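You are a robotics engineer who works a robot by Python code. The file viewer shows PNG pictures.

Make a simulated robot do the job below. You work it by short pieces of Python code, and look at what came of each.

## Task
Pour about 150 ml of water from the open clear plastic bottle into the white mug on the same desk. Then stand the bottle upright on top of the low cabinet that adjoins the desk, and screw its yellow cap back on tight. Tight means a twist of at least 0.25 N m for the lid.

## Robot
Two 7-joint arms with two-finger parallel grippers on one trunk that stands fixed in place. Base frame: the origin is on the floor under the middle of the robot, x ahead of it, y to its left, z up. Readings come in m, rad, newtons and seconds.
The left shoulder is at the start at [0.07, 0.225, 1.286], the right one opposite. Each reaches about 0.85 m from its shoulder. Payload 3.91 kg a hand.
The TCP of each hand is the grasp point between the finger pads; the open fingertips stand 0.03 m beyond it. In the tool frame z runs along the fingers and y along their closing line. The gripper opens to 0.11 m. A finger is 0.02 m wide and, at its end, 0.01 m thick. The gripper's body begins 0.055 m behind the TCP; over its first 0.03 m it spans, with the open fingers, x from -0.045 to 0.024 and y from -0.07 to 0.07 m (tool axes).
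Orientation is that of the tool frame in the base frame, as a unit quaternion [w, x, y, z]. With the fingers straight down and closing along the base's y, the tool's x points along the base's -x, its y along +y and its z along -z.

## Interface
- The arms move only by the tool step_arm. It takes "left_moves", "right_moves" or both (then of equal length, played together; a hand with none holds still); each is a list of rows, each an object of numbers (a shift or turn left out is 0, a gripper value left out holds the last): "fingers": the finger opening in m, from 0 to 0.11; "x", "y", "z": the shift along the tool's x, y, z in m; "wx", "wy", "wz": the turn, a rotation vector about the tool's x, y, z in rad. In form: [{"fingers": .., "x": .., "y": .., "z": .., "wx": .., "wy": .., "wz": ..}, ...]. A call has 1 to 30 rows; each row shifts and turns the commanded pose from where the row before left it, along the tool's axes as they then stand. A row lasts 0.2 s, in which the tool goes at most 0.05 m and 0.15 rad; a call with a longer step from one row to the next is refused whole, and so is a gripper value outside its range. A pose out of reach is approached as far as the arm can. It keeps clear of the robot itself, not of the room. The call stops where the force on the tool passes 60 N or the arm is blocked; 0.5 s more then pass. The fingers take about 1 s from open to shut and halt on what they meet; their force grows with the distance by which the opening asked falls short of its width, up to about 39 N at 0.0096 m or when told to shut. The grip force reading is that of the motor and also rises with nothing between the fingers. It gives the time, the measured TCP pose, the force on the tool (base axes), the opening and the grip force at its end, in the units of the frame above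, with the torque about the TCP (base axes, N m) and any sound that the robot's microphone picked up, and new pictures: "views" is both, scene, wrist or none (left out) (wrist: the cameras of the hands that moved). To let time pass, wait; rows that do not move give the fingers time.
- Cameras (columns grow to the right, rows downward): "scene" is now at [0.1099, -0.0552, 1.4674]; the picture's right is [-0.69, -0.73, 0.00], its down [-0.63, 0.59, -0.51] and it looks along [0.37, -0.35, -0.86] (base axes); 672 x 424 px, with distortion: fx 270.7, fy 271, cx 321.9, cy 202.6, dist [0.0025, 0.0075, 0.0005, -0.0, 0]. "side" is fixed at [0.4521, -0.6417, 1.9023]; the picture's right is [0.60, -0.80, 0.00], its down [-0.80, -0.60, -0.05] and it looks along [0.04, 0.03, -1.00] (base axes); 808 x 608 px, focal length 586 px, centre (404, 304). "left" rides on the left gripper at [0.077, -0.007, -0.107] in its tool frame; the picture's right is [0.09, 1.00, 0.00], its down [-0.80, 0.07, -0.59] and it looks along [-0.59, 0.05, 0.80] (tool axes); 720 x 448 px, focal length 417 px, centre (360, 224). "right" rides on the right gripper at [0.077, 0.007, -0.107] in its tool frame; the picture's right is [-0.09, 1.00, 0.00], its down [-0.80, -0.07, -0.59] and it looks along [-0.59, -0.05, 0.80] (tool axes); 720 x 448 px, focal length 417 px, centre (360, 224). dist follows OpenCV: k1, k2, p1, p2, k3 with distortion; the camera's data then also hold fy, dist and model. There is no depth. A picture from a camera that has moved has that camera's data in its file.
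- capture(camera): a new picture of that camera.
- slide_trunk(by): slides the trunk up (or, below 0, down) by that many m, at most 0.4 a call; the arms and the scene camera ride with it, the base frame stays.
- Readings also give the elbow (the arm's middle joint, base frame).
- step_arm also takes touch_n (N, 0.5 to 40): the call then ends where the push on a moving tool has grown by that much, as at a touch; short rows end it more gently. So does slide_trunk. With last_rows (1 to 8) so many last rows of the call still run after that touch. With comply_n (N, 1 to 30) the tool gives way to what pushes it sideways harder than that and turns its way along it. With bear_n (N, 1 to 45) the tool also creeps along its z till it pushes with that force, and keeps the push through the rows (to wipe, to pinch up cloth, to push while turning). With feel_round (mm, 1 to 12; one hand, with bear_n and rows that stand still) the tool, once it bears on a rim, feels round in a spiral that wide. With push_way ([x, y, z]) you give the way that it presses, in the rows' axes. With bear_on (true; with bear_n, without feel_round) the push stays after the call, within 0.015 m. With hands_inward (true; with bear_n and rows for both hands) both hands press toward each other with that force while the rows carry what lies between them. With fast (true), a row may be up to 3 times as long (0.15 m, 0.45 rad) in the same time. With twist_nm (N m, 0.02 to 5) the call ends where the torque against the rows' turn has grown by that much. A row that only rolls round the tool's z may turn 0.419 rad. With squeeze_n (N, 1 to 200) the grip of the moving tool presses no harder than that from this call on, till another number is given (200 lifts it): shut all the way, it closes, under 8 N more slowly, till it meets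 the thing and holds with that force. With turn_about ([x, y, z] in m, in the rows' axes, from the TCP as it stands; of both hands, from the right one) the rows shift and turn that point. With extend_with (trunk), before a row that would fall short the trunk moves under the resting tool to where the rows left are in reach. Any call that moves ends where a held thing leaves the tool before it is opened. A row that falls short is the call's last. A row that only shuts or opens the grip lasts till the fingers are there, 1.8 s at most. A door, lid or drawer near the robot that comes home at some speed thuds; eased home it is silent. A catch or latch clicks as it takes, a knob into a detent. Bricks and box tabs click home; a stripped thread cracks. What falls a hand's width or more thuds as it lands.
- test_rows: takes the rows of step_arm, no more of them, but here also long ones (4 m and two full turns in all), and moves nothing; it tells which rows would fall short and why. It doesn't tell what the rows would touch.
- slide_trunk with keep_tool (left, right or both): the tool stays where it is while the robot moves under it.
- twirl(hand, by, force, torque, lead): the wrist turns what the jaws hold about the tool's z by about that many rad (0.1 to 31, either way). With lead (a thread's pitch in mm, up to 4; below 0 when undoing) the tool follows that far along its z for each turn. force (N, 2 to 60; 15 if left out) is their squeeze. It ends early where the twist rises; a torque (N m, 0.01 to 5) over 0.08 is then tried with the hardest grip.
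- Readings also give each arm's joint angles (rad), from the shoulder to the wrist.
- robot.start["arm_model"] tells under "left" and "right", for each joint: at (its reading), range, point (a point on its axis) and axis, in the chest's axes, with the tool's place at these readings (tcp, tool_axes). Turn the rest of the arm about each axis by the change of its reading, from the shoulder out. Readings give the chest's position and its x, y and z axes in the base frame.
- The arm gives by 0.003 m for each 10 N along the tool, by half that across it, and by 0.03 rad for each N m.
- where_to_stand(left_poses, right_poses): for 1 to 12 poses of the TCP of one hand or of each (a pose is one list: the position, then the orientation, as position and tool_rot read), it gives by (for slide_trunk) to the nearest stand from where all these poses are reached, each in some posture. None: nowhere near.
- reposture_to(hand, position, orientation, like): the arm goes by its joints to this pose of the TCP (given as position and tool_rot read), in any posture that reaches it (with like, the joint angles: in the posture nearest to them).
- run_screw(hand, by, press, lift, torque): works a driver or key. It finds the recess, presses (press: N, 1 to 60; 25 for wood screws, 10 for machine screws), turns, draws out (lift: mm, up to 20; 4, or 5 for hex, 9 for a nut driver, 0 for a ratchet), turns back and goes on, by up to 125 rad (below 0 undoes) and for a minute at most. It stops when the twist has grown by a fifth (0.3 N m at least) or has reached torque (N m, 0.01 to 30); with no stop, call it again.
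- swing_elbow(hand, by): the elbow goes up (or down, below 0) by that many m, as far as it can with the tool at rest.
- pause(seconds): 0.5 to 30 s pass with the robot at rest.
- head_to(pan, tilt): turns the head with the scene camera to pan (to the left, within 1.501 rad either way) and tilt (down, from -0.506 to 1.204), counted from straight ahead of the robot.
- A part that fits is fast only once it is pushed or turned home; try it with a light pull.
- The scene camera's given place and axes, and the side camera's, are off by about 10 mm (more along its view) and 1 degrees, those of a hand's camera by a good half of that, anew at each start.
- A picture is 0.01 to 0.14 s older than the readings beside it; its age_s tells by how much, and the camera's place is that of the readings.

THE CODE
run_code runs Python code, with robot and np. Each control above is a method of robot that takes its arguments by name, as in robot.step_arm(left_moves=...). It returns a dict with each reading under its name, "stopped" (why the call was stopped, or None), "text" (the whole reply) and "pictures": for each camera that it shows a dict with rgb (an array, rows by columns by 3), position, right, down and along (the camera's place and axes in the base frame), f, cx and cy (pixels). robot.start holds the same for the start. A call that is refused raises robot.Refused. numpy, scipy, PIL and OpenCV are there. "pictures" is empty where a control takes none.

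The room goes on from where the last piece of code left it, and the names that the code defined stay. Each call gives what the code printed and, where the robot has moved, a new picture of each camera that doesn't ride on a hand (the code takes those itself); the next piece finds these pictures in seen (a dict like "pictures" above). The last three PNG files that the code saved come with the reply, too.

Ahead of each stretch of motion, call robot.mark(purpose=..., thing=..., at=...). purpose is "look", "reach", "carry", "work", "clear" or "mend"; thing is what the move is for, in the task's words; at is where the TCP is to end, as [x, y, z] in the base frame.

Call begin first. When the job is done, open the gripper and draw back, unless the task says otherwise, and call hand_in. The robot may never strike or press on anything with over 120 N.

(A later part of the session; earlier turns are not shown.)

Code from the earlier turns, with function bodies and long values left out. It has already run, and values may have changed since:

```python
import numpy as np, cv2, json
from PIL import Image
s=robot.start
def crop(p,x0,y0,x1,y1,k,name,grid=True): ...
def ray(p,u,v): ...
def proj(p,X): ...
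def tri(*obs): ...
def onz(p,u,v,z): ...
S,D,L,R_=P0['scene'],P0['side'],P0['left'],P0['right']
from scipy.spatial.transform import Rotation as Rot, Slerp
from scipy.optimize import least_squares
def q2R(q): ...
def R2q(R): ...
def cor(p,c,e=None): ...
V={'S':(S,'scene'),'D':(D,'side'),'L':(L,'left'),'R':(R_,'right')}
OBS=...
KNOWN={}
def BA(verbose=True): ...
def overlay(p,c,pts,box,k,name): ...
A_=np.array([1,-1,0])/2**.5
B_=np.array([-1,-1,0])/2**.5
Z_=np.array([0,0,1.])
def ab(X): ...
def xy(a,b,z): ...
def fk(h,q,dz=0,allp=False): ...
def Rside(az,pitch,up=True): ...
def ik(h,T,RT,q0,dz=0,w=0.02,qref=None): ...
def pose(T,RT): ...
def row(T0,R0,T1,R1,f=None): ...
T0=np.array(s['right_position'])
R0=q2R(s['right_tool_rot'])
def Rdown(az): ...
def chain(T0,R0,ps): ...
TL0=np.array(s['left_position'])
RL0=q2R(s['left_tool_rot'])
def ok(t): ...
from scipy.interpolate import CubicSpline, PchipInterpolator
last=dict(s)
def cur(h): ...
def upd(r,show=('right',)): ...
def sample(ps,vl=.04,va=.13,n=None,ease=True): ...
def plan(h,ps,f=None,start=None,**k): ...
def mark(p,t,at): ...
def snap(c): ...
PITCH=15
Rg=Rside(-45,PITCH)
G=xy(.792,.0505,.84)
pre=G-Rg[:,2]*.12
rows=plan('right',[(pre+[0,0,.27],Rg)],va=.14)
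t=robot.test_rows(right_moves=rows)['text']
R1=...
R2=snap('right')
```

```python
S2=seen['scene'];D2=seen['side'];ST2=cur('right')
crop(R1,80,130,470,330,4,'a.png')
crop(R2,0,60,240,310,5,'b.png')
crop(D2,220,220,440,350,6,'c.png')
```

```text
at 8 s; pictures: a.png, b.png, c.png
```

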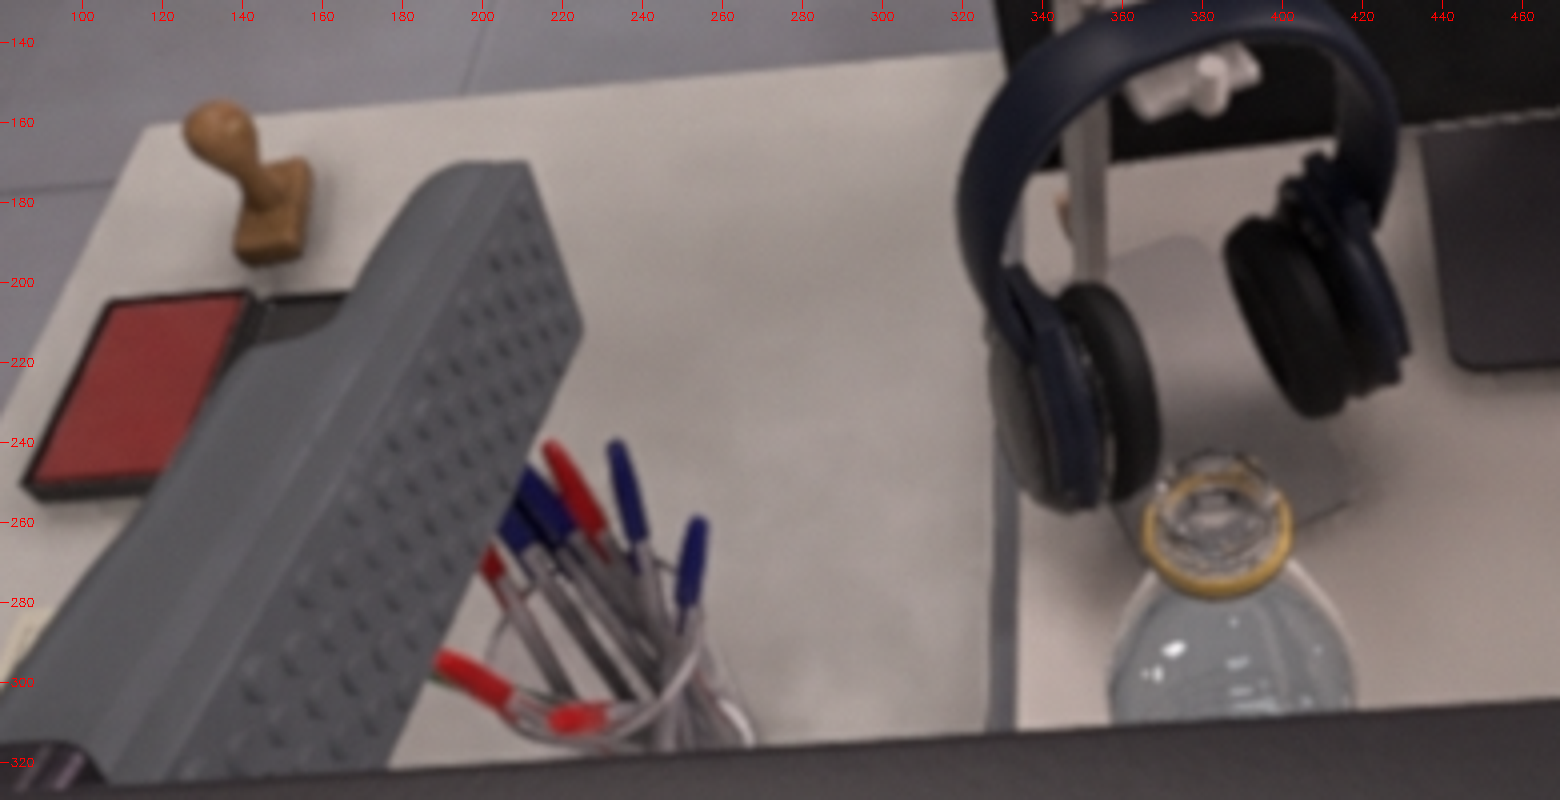

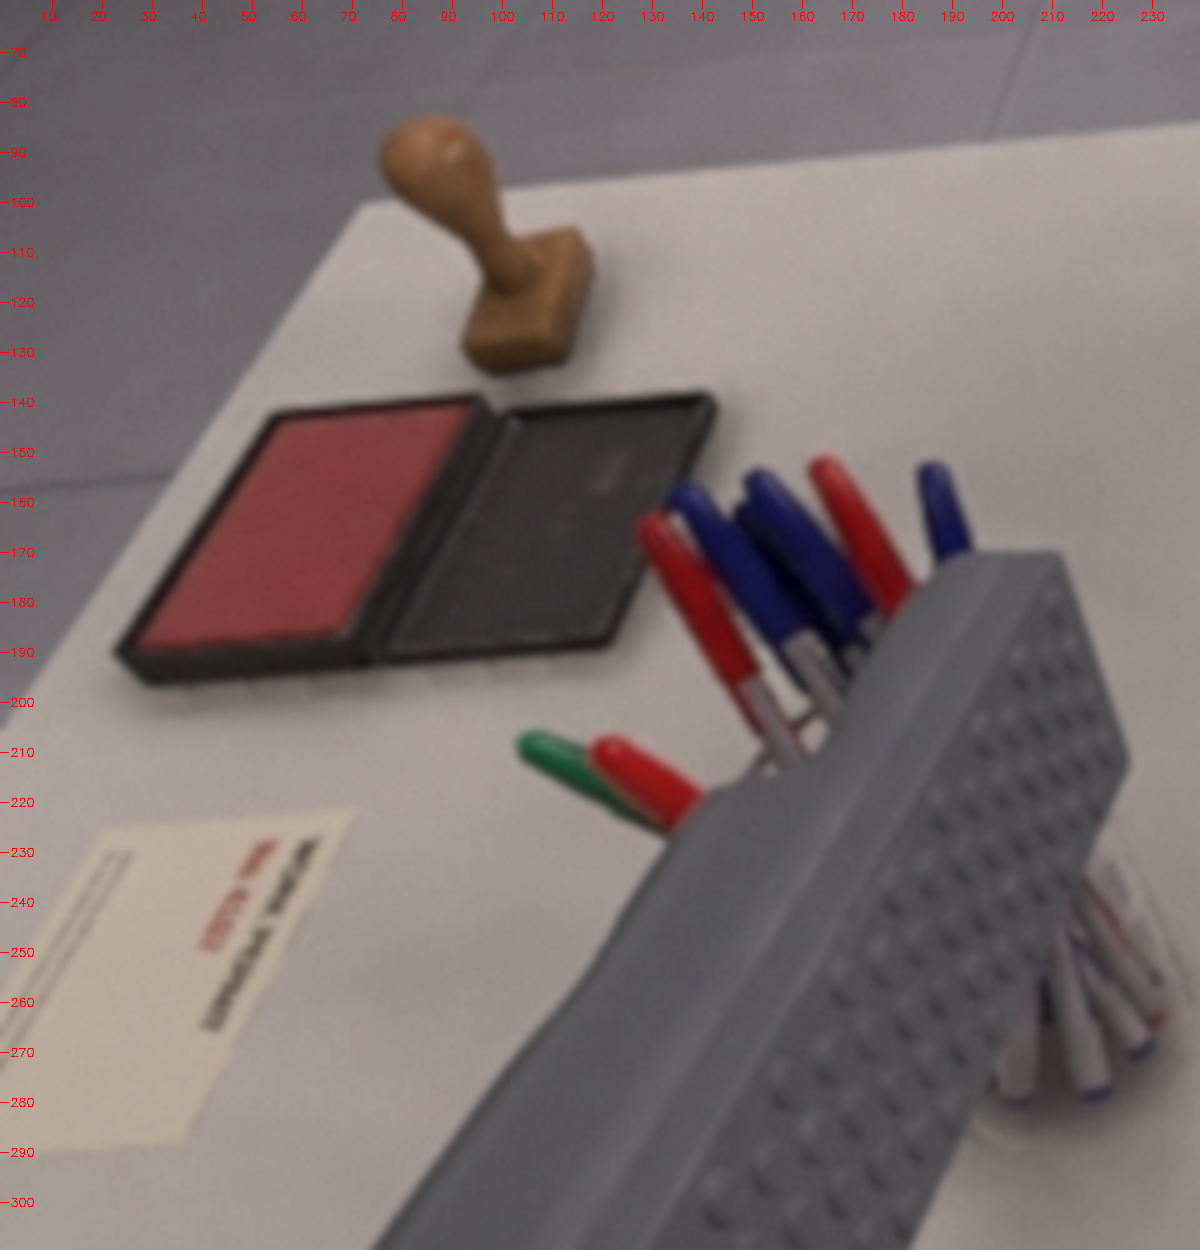

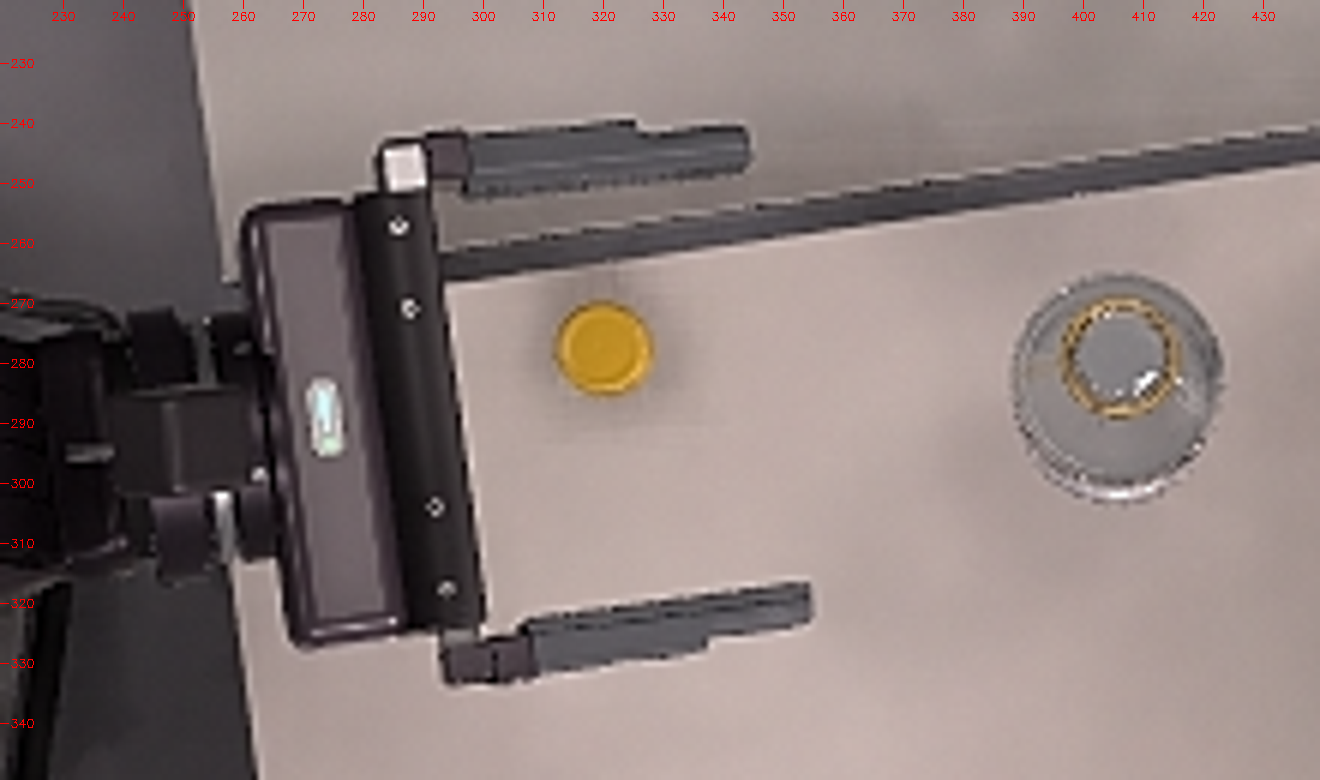

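```python
V.update(R1=(R1,'right'),R2=(R2,'right'))
for n,u in dict(cFL=(116,161),blue1=(254,260.3),blue2=(233.5,241.3),neck=(383.7,262.7),mug=(646.7,180.6)).items(): OBS[n].append(('R1',*u))
for n,u in dict(cFL=(72,100.3),k2=(20.5,225.3),k4=(71,221),k3=(36.7,288),green=(105.5,208.5),blue2=(186,154.3),neck=(372,124.2)).items(): OBS[n].append(('R2',*u))
OBS['gc']=[('S',465.5,78.5),('D',551.5,481.5),('R1',674,143.5)]
T_,Rm=ST2
for n,loc,o in[('f1',[.01,-.055,.03],[('R2',211,170),('D',344.3,244.3)]),('f2',[-.01,-.055,.03],[('R2',225.3,212)]),('f3',[.01,.055,.03],[('R2',517.3,145),('D',354.3,316.5)]),('f4',[-.01,.055,.03],[('R2',511,191)])]:
    OBS[n]=o;KNOWN[n]=(T_+Rm@loc,.0015)
X=BA()
for n in['f1','f2','f3','f4']: print(Rm.T@(X[n]-T_))
for n in['neck','mug','cap','cNR']: print(n,ab(X[n]))
R2c=cor(R2,'right'); Bc=X['neck'][:2]
def sil(p,u,v,c):
    o,d=ray(p,u,v); t=((c-o[:2])@d[:2])/(d[:2]@d[:2]); P=o+t*d; return P[2],np.linalg.norm(P[:2]-c)
def circ(c,z,r,n=60): return [np.array([c[0]+r*np.cos(t),c[1]+r*np.sin(t),z]) for t in np.linspace(0,2*np.pi,n,endpoint=False)]
def fitc(p,pts,c,z0,r0):
    so=least_squares(lambda x:[np.linalg.norm(onz(p,u,v,x[0])[:2]-c)-x[1] for u,v in pts],[z0,r0]); return so.x,so.fun
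print('lip',fitc(R2c,[(370,93.5),(370.5,121),(349.5,109),(391.5,106)],Bc,.96,.013))
print('water',fitc(R2c,[(379,169.5),(379,233),(337.5,206),(419.5,200)],Bc,.9,.03))
print('label top',fitc(R2c,[(379,252),(342,235),(420,235)],Bc,.85,.03))
print('label bot',fitc(R2c,[(381,286),(349.5,270),(419.5,266)],Bc,.8,.03))
print('mug',fitc(cor(R1,'right'),[(612.5,174),(681.5,187),(638,158.5),(657,203)],X['mug'][:2],.85,.04))
```

```text
scene [ 0.0006  0.0002 -0.0086  0.0005 -0.014   0.0053]
side [ 0.0027  0.0077 -0.005  -0.0012  0.0037 -0.0016]
left [ 0.0007 -0.0058  0.0026  0.0056  0.0011  0.0005]
right [-0.0014 -0.003  -0.0017 -0.0004 -0.0026 -0.0008]
cap [ 0.4371 -0.453   0.7525] [0.0012 0.0009 0.0033] [[0.3, 0.3], [-0.1, 0.0], [-0.0, 0.2]]
cNL [0.6998 0.0001 0.6926] [0.0024 0.002  0.0025] [[-0.1, 0.0], [-0.3, -0.2], [-0.2, -0.3], [-0.1, 0.2]]
cFL [ 1.2387 -0.5391  0.6926] [0.0042 0.0015 0.0025] [[0.2, 0.2], [-0.1, -0.1], [-0.1, 0.3], [0.1, -0.4]]
cNR [ 0.376  -0.3248  0.6926] [0.0016 0.0016 0.0025] [[0.1, -0.1], [-0.0, -0.1]]
k1 [ 0.9167 -0.2929  0.6926] [0.0029 0.0012 0.0025] [[-0.1, -0.1], [0.0, 0.3], [0.1, 0.1]]
k2 [ 0.9898 -0.3659  0.6925] [0.0032 0.001  0.0024] [[-0.2, -0.1], [-0.2, 0.1], [-0.2, 0.4], [0.0, 0.1]]
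k3 [ 0.8651 -0.3446  0.6926] [0.0026 0.0008 0.0024] [[-0.2, -0.1], [0.4, 0.2], [-0.1, -0.9], [-0.4, -0.3]]
k4 [ 0.9381 -0.4175  0.6927] [0.003  0.0009 0.0024] [[-0.1, -0.2], [0.4, -0.1], [0.1, 0.5]]
green [ 0.732  -0.46    0.8344] [0.0019 0.0006 0.0018] [[0.2, -0.2], [-0.2, -0.1], [0.2, -0.3], [-0.2, 0.5], [0.1, 0.0]]
blue1 [ 0.6984 -0.5491  0.8314] [0.0018 0.0008 0.0023] [[-0.0, -0.0], [-0.0, -0.1], [-0.0, 0.0], [0.0, 0.0]]
blue2 [ 0.7462 -0.5503  0.8275] [0.0018 0.0007 0.0018] [[-0.0, -0.0], [-0.1, -0.2], [0.3, 0.0], [0.1, 0.2], [0.2, -0.2]]
neck [ 0.5232 -0.6001  0.9401] [0.001  0.0008 0.0013] [[0.0, 0.2], [-0.2, -0.6], [0.1, -0.3], [0.1, 0.1]]
mug [ 0.3993 -0.9525  0.8396] [0.0013 0.0029 0.0028] [[0.3, 0.3], [-0.2, 0.2], [-0.2, -0.2]]
gc [ 0.3977 -1.0195  0.8548] [0.0014 0.0032 0.0028] [[-0.5, -0.3], [0.1, -0.0], [0.2, 0.2]]
f1 [ 0.5027 -0.4949  0.9952] [0.0009 0.0006 0.0009] [[-0.2, -0.0], [0.4, 1.2]]
f2 [ 0.499  -0.4914  0.977 ] [0.0011 0.0006 0.0011] [[0.1, -0.0]]
f3 [ 0.4236 -0.5739  0.995 ] [0.0008 0.0009 0.001 ] [[0.0, -0.0], [-0.0, -0.3]]
f4 [ 0.42   -0.5703  0.9765] [0.0008 0.0011 0.0012] [[-0.0, -0.0]]
[ 0.009  -0.0561  0.0298]
[-0.0099 -0.0559  0.0296]
[0.0092 0.0557 0.0298]
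[-0.01    0.0558  0.0297]
neck [0.7943 0.0543 0.9401]
mug [0.9559 0.3912 0.8396]
cap [0.6294 0.0113 0.7525]
cNR [ 0.4956 -0.0362  0.6926]
lip (array([0.9526, 0.0126]), array([ 0.0004,  0.0005, -0.0003, -0.0006]))
water (array([0.8728, 0.0302]), array([ 0.0004,  0.0005, -0.0001, -0.0008]))
label top (array([0.8543, 0.0339]), array([-0.0003, -0.0009,  0.0012]))
label bot (array([0.8056, 0.0332]), array([-0.    , -0.0004,  0.0004]))
mug (array([0.8406, 0.0387]), array([ 0.0004, -0.0009,  0.0005,  0.    ]))
at 8 s; pictures: none, as the robot has not moved
```

```python
prof=np.array([(.741,.026),(.75,.031),(.77,.0318),(.80,.0318),(.83,.0318),(.86,.0318),(.873,.0318),(.885,.030),(.897,.0262),(.91,.0212),(.922,.0165),(.932,.013),(.9526,.0126)])
def outline(p,c,prof,n=70):
    zs=np.linspace(prof[0,0],prof[-1,0],n); rs=np.interp(zs,*prof.T); out=[]
    dr=np.gradient(rs,zs); o=p['position']; v=o[:2]-c; Dd=np.linalg.norm(v); a0=np.arctan2(v[1],v[0])
    for z,r,k in zip(zs,rs,dr):
        cs=(r+k*(o[2]-z))/Dd
        if abs(cs)<1:
            for sg in(-1,1):
                t=a0+sg*np.arccos(cs); out.append(np.array([c[0]+r*np.cos(t),c[1]+r*np.sin(t),z]))
    return out
acc=np.mean([snap('right')['rgb'].astype(float) for i in range(4)],0)
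R2b=dict(R2);R2b['rgb']=np.clip((acc-30)*1.6,0,255).astype(np.uint8)
overlay(R2b,'right',outline(R2c,Bc,prof)+circ(Bc,.873,.0305,40)+circ(Bc,.9526,.0126,20),(310,80,450,315),6,'a.png')
crop(R2b,310,80,450,315,6,'b.png')
overlay(D2,'side',circ(Bc,.873,.0318,30)+circ(X['mug'][:2],.84,.0387,30),(370,250,560,490),5,'c.png')
```

```text
at 8 s; pictures: a.png, b.png, c.png
```

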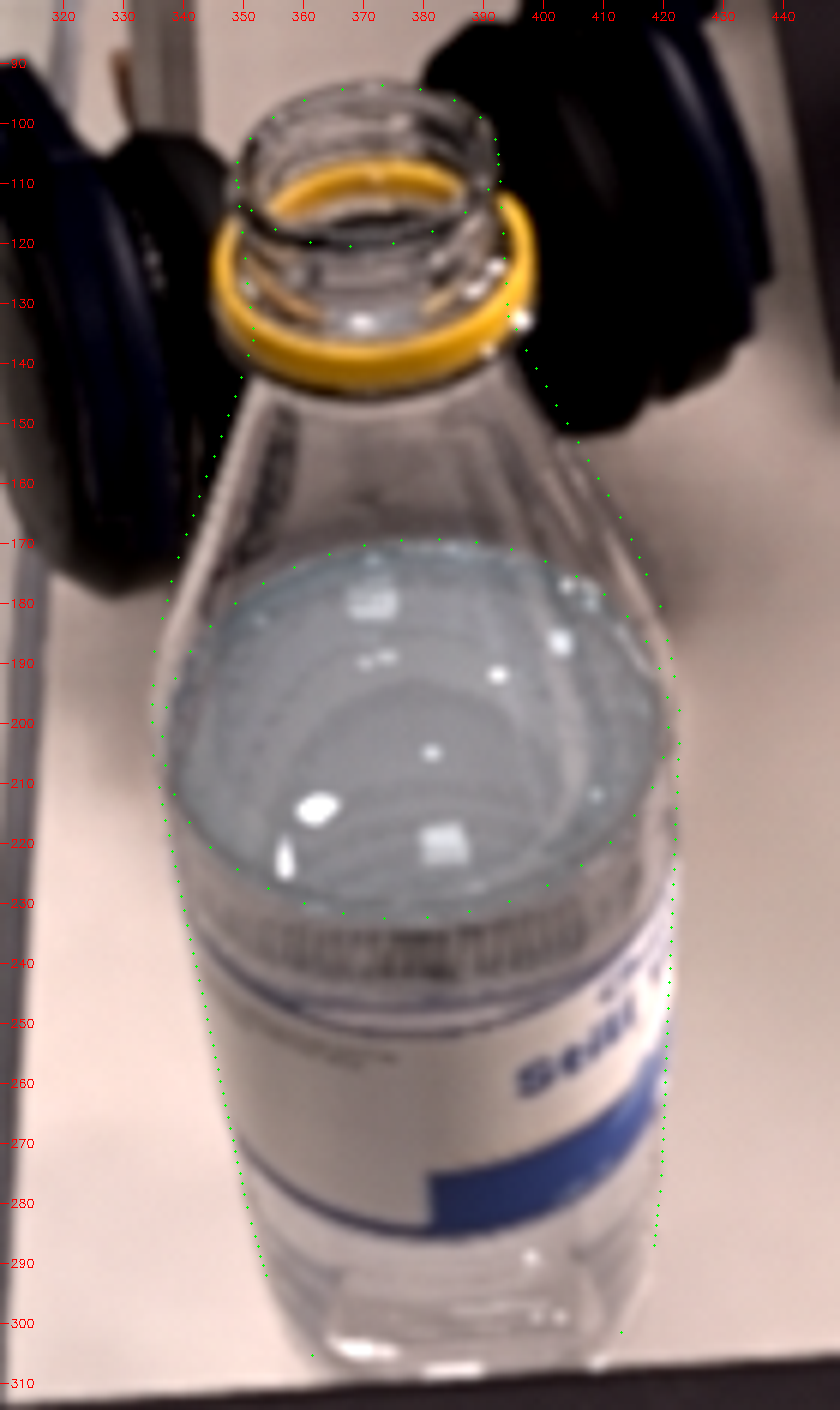

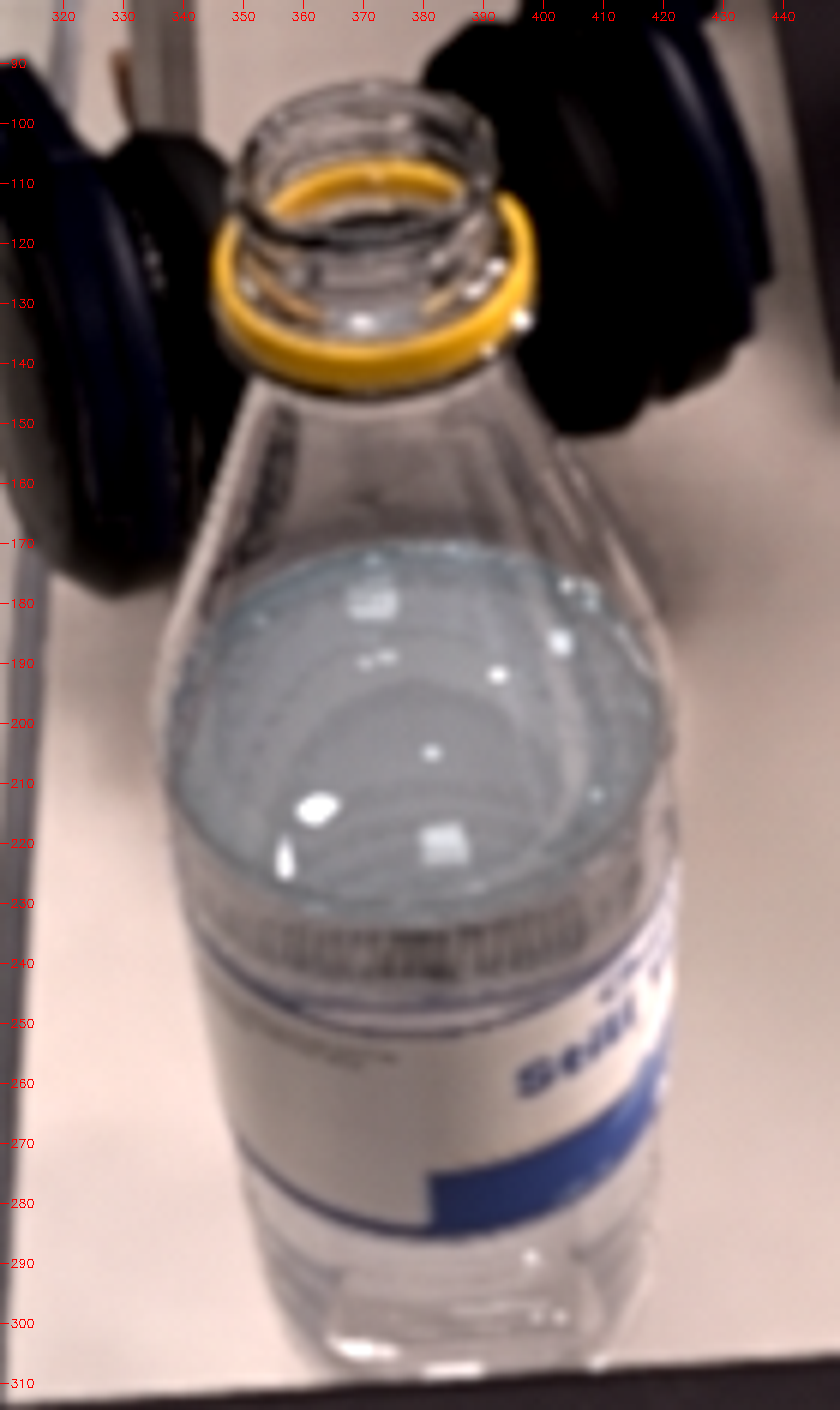

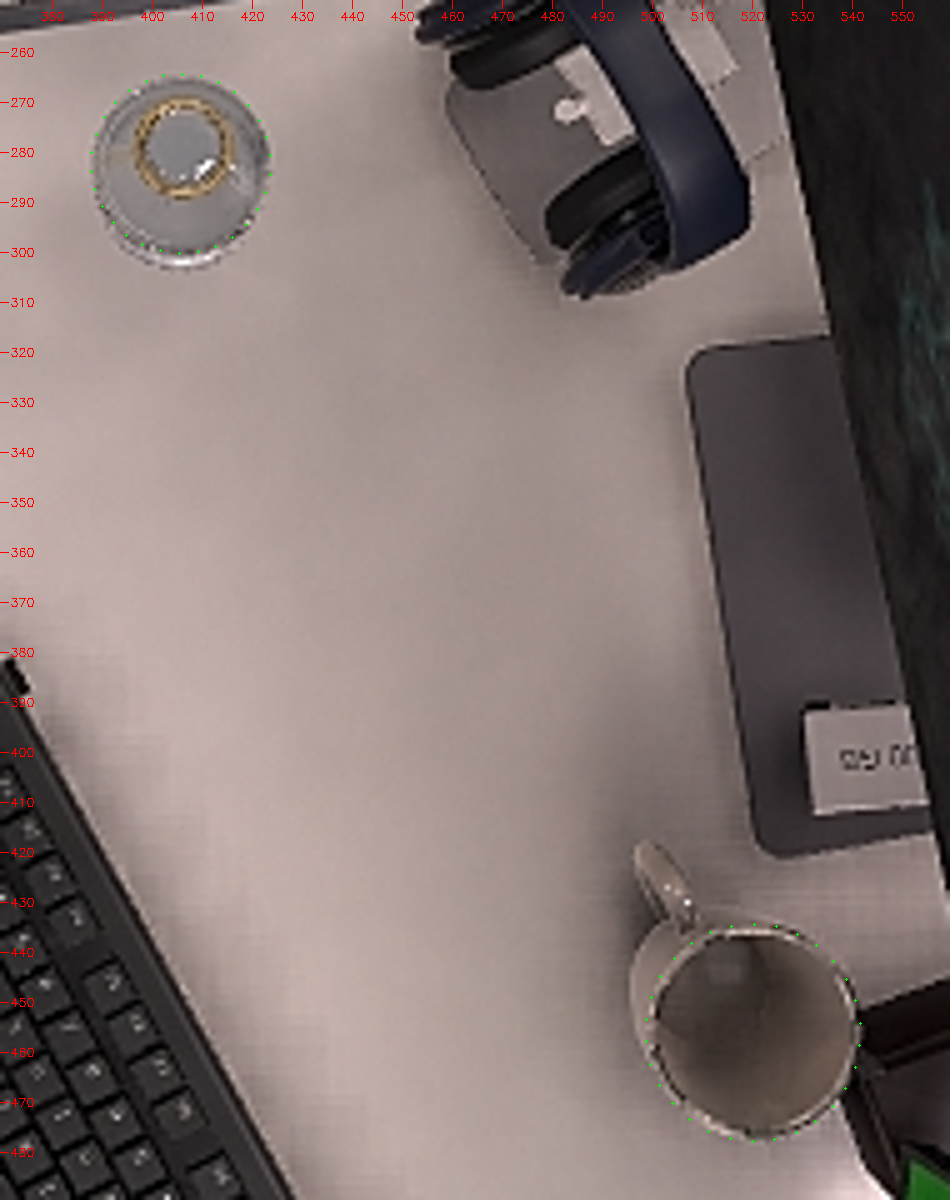

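```python
G=np.array([*Bc,.828]); mark('reach','open clear plastic bottle',G)
r=upd(robot.slide_trunk(by=-.125))
rows=plan('right',[(G-Rg[:,2]*.06,Rg),(G,Rg)],vl=.025)
t=robot.test_rows(right_moves=rows)['text'];print(len(rows),t)
if t.startswith('every'):
    r=upd(robot.step_arm(right_moves=rows,views='wrist')); R3=r['pictures']['right']
    Image.fromarray(R3['rgb']).save('a.png')
    r=upd(robot.pause(seconds=3));print(r['text'])
    print(cur('right')[0]-G,Rot.from_matrix(cur('right')[1]@Rg.T).as_rotvec())
```

```text
right t 9.8 stop None ab [0.6746 0.0511 0.8678] F [0.4, -0.6, -0.2] M [0.02, -0.01, 0.01] gap 0.1098 0.1 q [-0.265, 2.443, -0.321, 2.323, -0.698, -1.07, 0.154] elb [0.4047 0.1972 1.224 ]
7 every row is in reach
right t 11.9 stop None ab [0.7936 0.0513 0.8267] F [0.4, -0.3, 0.8] M [0.01, 0.0, 0.02] gap 0.1098 0.0 q [-0.499, 2.283, -0.316, 1.883, -0.206, -0.93, -0.33] elb [0.4477 0.1967 1.1687]
{"right joints allow a turn about the tool's z of": [4.189, -2.967]}
right t 14.9 stop None ab [0.7942 0.0511 0.8265] F [0.5, 0.3, 0.1] M [0.02, 0.02, -0.01] gap 0.1098 0.1 q [-0.503, 2.281, -0.314, 1.88, -0.206, -0.93, -0.33] elb [0.4495 0.1947 1.1697]
{'left_mean force': [0.0, -0.06, 0.02], 'right_mean force': [-0.02, -0.1, 0.01]}
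time: 14.9
left_position: [0.5031, -0.097, 0.9179]
left_tool_rot: [-0.001, 0.0, 1.0, 0.0]
left_force: [-0.2, -0.9, 0.8]
left_mean force: [0.0, -0.06, 0.02]
left_moment: [0.04, -0.01, 0.01]
left_finger_gap: 0.1102
left_grip_force: 0.1
left_joint angles: [2.19, -0.255, -1.965, 1.002, -1.463, 0.796, 2.745]
left_elbow: [0.306, 0.133, 1.1689]
right_position: [0.5254, -0.5977, 0.8265]
right_tool_rot: [0.233, 0.735, -0.299, 0.562]
right_force: [0.5, 0.3, 0.1]
right_mean force: [-0.02, -0.1, 0.01]
right_moment: [0.02, 0.02, -0.01]
right_finger_gap: 0.1098
right_grip_force: 0.1
right_joint angles: [-0.503, 2.281, -0.314, 1.88, -0.206, -0.93, -0.33]
right_elbow: [0.1802, -0.4555, 1.1697]
trunk travel left (down, up): [-0.506, 0.434]
chest position: [0.0031, -0.0028, 1.01]
chest axes: [[1.0, 0.0, -0.0039], [0.0, 1.0, 0.0027], [0.0039, -0.0027, 1.0]]
head pan, tilt: [-0.759, 1.037]
[ 0.0022  0.0024 -0.0015] [-0.004   0.0051  0.0077]
at 15 s; pictures: scene, side, a.png
```

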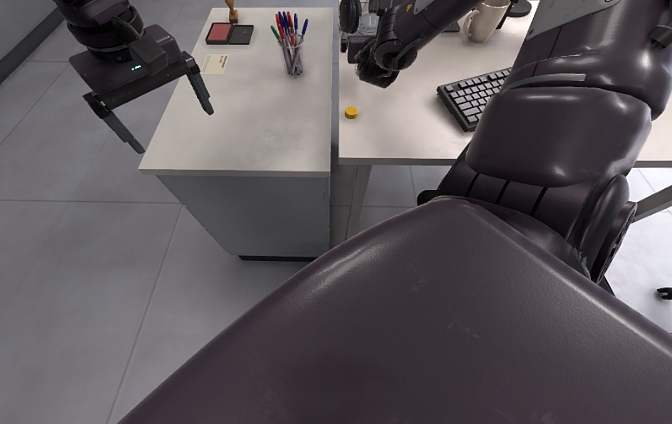

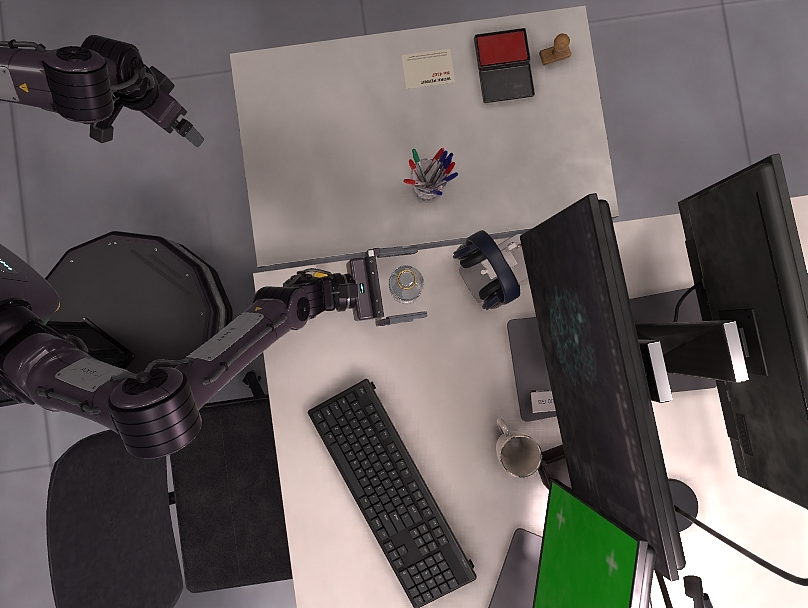

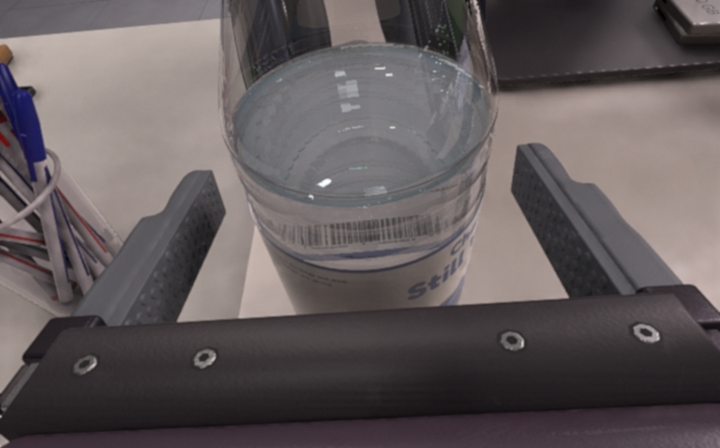

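```python
R3=snap('right');R3c=cor(R3,'right');T3,Rm3=cur('right')
overlay(R3,'right',outline(R3c,Bc,prof,120)+circ(Bc,.873,.0305,60),(200,0,520,320),4,'a.png')
print(ab(Rm3@np.array([0,1,0])),Rm3.T@(G-T3))
```

```text
[0.0077 0.9999 0.0064] [ 0.0015  0.0032 -0.0003]
at 15 s; pictures: a.png
```

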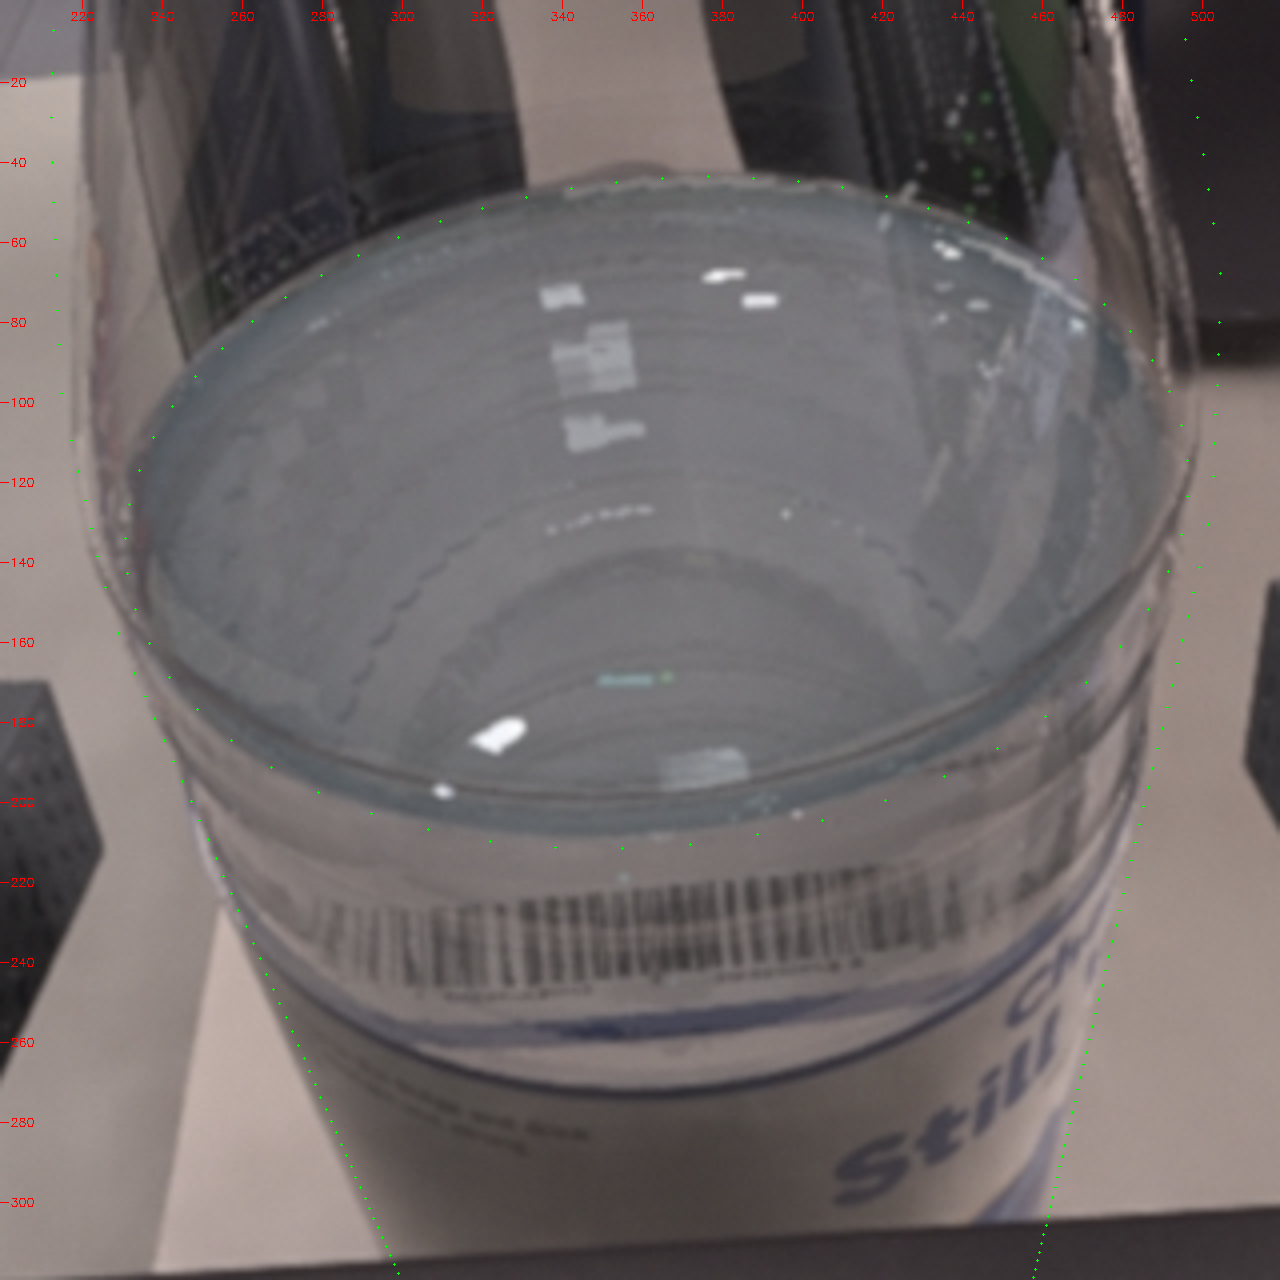

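```python
mark('reach','open clear plastic bottle',G)
r=upd(robot.step_arm(right_moves=[dict(y=.0027,fingers=.08),dict(fingers=0.0),{}],squeeze_n=20,views='wrist'))
R4=r['pictures']['right'];Tg,Rgm=cur('right')
overlay(R4,'right',outline(cor(R4,'right'),Bc,prof,120)+circ(Bc,.873,.0305,60),(140,0,600,330),3,'a.png')
print(Rgm.T@(G-Tg),Rot.from_matrix(Rgm@Rg.T).as_rotvec())
# pour model
prof=np.array([(.741,.025),(.75,.0305),(.77,.0318),(.80,.0322),(.83,.0322),(.86,.0315),(.873,.0313),(.885,.029),(.897,.025),(.91,.0202),(.922,.0157),(.932,.0128),(.9526,.0124)])
zz=np.arange(.7425,.9526,.0005); ri=np.interp(zz,*prof.T)-.0011
def vol(th,head=0):
    th=np.radians(th); rl=.011
    h=.9526*np.cos(th)-rl*np.sin(th)+head
    x0=np.clip((zz*np.cos(th)-h)/np.sin(th)/ri,-1,1)
    return float(np.sum(ri**2*(np.arccos(x0)-x0*np.sqrt(1-x0**2)))*.0005*1e6)
V0=np.sum(np.pi*ri[zz<.873]**2)*.0005*1e6; print('V0',V0,'full',np.sum(np.pi*ri**2)*500)
for th in range(62,92,2): print(th,round(vol(th)),round(V0-vol(th)))
```

```text
right t 17.8 stop None ab [0.7949 0.0558 0.8276] F [0.1, 0.5, 1.5] M [0.0, 0.04, 0.0] gap 0.0612 18.3 q [-0.499, 2.283, -0.328, 1.88, -0.192, -0.927, -0.333] elb [0.4497 0.1974 1.1684]
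{'left_mean force': [-0.38, -0.05, -0.1], 'right_mean force': [-0.28, -0.61, 1.12], "right joints allow a turn about the tool's z of": [4.189, -2.967]}
[ 0.0002 -0.0014 -0.0007] [-0.0018  0.0041  0.0048]
V0 383.0665513287941 full 483.3199053986365
62 470 -87
64 466 -83
66 461 -77
68 454 -71
70 445 -62
72 434 -51
74 420 -37
76 401 -18
78 376 7
80 342 41
82 301 82
84 257 126
86 213 170
88 168 215
90 125 258
at 18 s; pictures: scene, side, a.png
```

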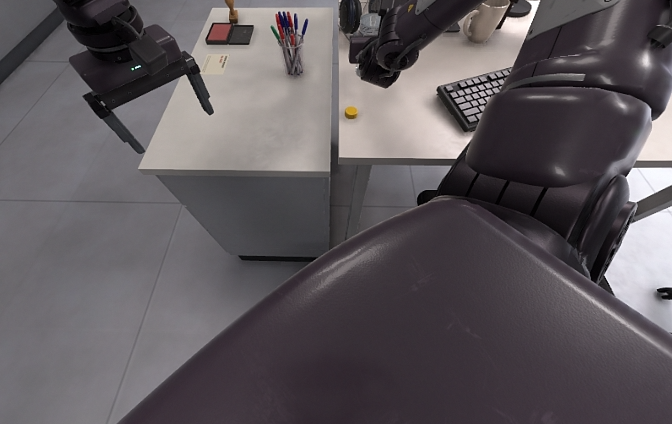

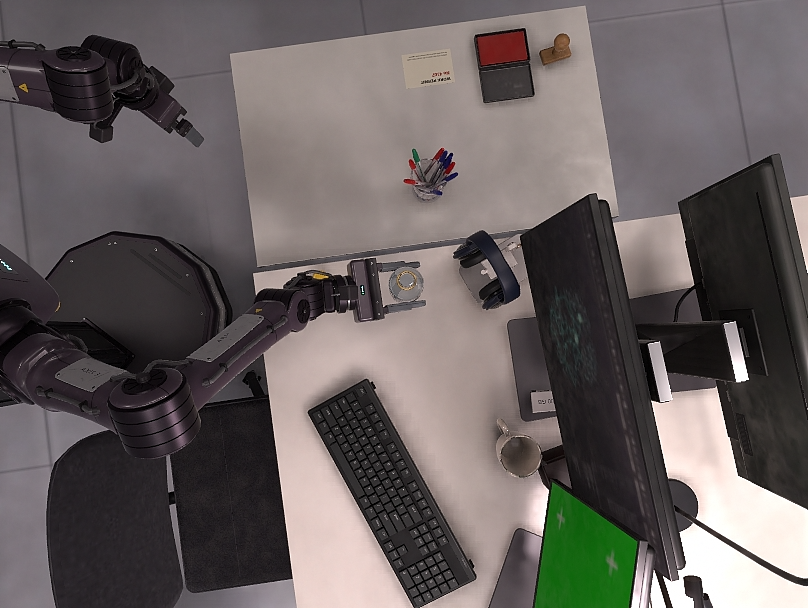

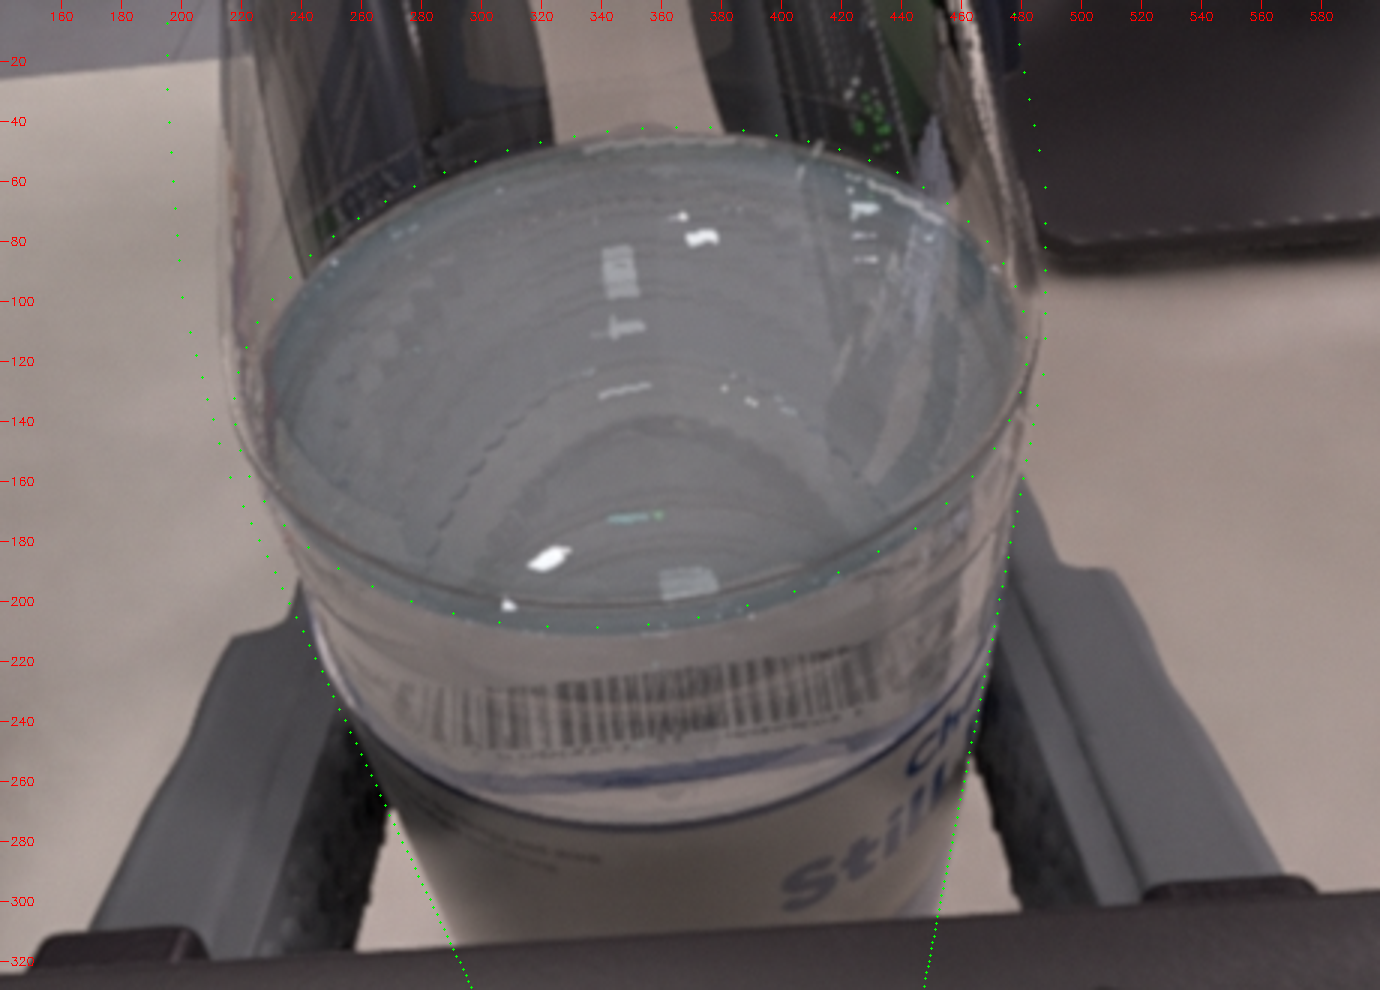

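```python
Dc=cor(D,'side');Sc=cor(S,'scene')
print('handle',[ (ab(tri((Dc,*a),(R2c,*b))[0])) for a,b in[((505,432),(667,98)),((499,420),(643,115))]])
MUG=np.array([*X['mug'][:2],.840])
psi=np.radians(4); dpour=B_*np.cos(psi)+A_*np.sin(psi); axp=np.cross(Z_,dpour)
Rup=Rside(-45+4,PITCH); axt=Rg.T@Z_; LL=.1246
def Rt(th): return Rot.from_rotvec(axp*np.radians(th)).as_matrix()@Rup
def pourpose(th,h=.022,back=.010):
    t=np.radians(th); ax=Z_*np.cos(t)+dpour*np.sin(t); dn=dpour*np.cos(t)-Z_*np.sin(t)
    lip=MUG-dpour*back+Z_*h
    return lip-dn*.0124-ax*LL,Rt(th)
def tilt():
    T,Rm=cur('right'); ax=Rm@axt; return np.degrees(np.arccos(ax[2])),ab(T+ax*LL)
P62=pourpose(62,.05,.014); print(ab(P62[0]),[ab(pourpose(t)[0]) for t in(76,80,85)])
ps=[(Tg+[0,0,.03],Rg),(xy(.812,.14,.875),Rside(-44,PITCH)),(xy(.875,.235,.875),Rt(12)),(xy(.932,.258,.865),Rt(38)),P62]
rows=plan('right',ps,vl=.022,va=.075)
t=robot.test_rows(right_moves=rows+chain(*P62,[pourpose(76),pourpose(88)]))['text'];print(len(rows),t)
```

```text
handle [array([0.9381, 0.3459, 0.8274]), array([0.932 , 0.3255, 0.8139])]
[0.9468 0.2617 0.8425] [array([0.9465, 0.2576, 0.8439]), array([0.9465, 0.2567, 0.8526]), array([0.9464, 0.2563, 0.8635])]
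24 every row is in reach
at 18 s; pictures: scene, side
```

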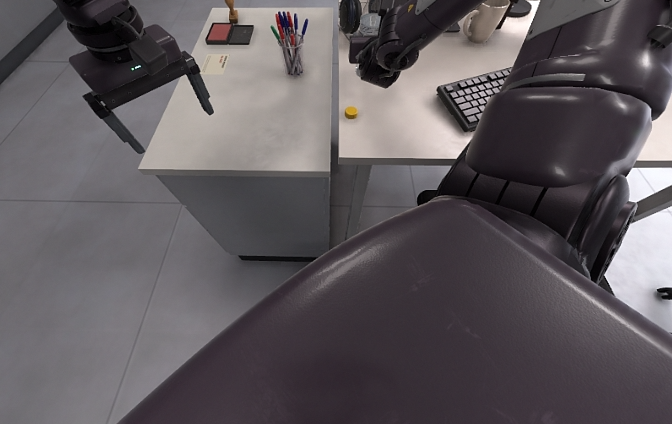

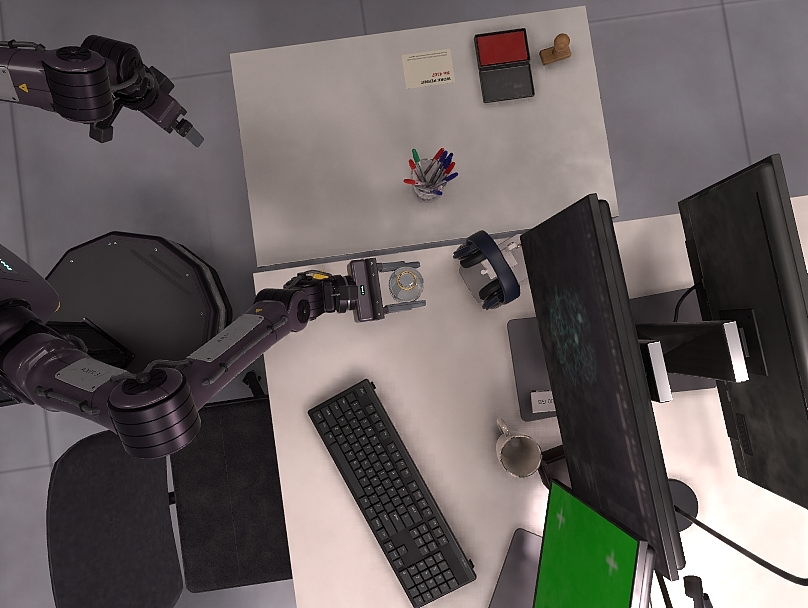

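```python
mark('carry','open clear plastic bottle',P62[0])
r=upd(robot.step_arm(right_moves=rows))
if r['stopped'] is None:
    r=upd(robot.pause(seconds=4)); print(tilt(),cur('right')[0]-P62[0])
R5=snap('right');Image.fromarray(R5['rgb']).save('a.png')
T_,Rm=cur('right')
def ring(T,Rm,l,r,n=24):
    ax=Rm@axt; u=Rm[:,1]; v=np.cross(ax,u); return [T+ax*l+r*(u*np.cos(t)+v*np.sin(t)) for t in np.linspace(0,2*np.pi,n,endpoint=False)]
overlay(snap('side'),'side',ring(T_,Rm,LL,.0124)+ring(T_,Rm,LL-.0125,.016)+ring(T_,Rm,-.08,.031),(400,290,600,500),5,'b.png')
```

```text
right t 23.8 stop None ab [0.9458 0.2618 0.8427] F [-1.0, 0.0, -3.8] M [-0.07, 0.02, -0.03] gap 0.0616 18.0 q [-0.122, 1.581, -0.539, 0.894, 0.468, 0.12, -0.077] elb [0.4307 0.3094 1.0002]
{"right joints allow a turn about the tool's z of": [3.142, -2.793]}
right t 27.8 stop None ab [0.9458 0.2621 0.8427] F [0.8, 0.3, -4.6] M [0.01, 0.04, 0.0] gap 0.0616 17.9 q [-0.122, 1.581, -0.539, 0.892, 0.468, 0.122, -0.079] elb [0.4307 0.3094 1.0002]
{'left_mean force': [-0.01, -0.07, -0.01], 'right_mean force': [-0.16, -0.04, -3.89]}
(np.float64(62.16166944126453), array([0.9533, 0.372 , 0.9009])) [-0.001   0.0004  0.0002]
at 28 s; pictures: scene, side, a.png, b.png
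```

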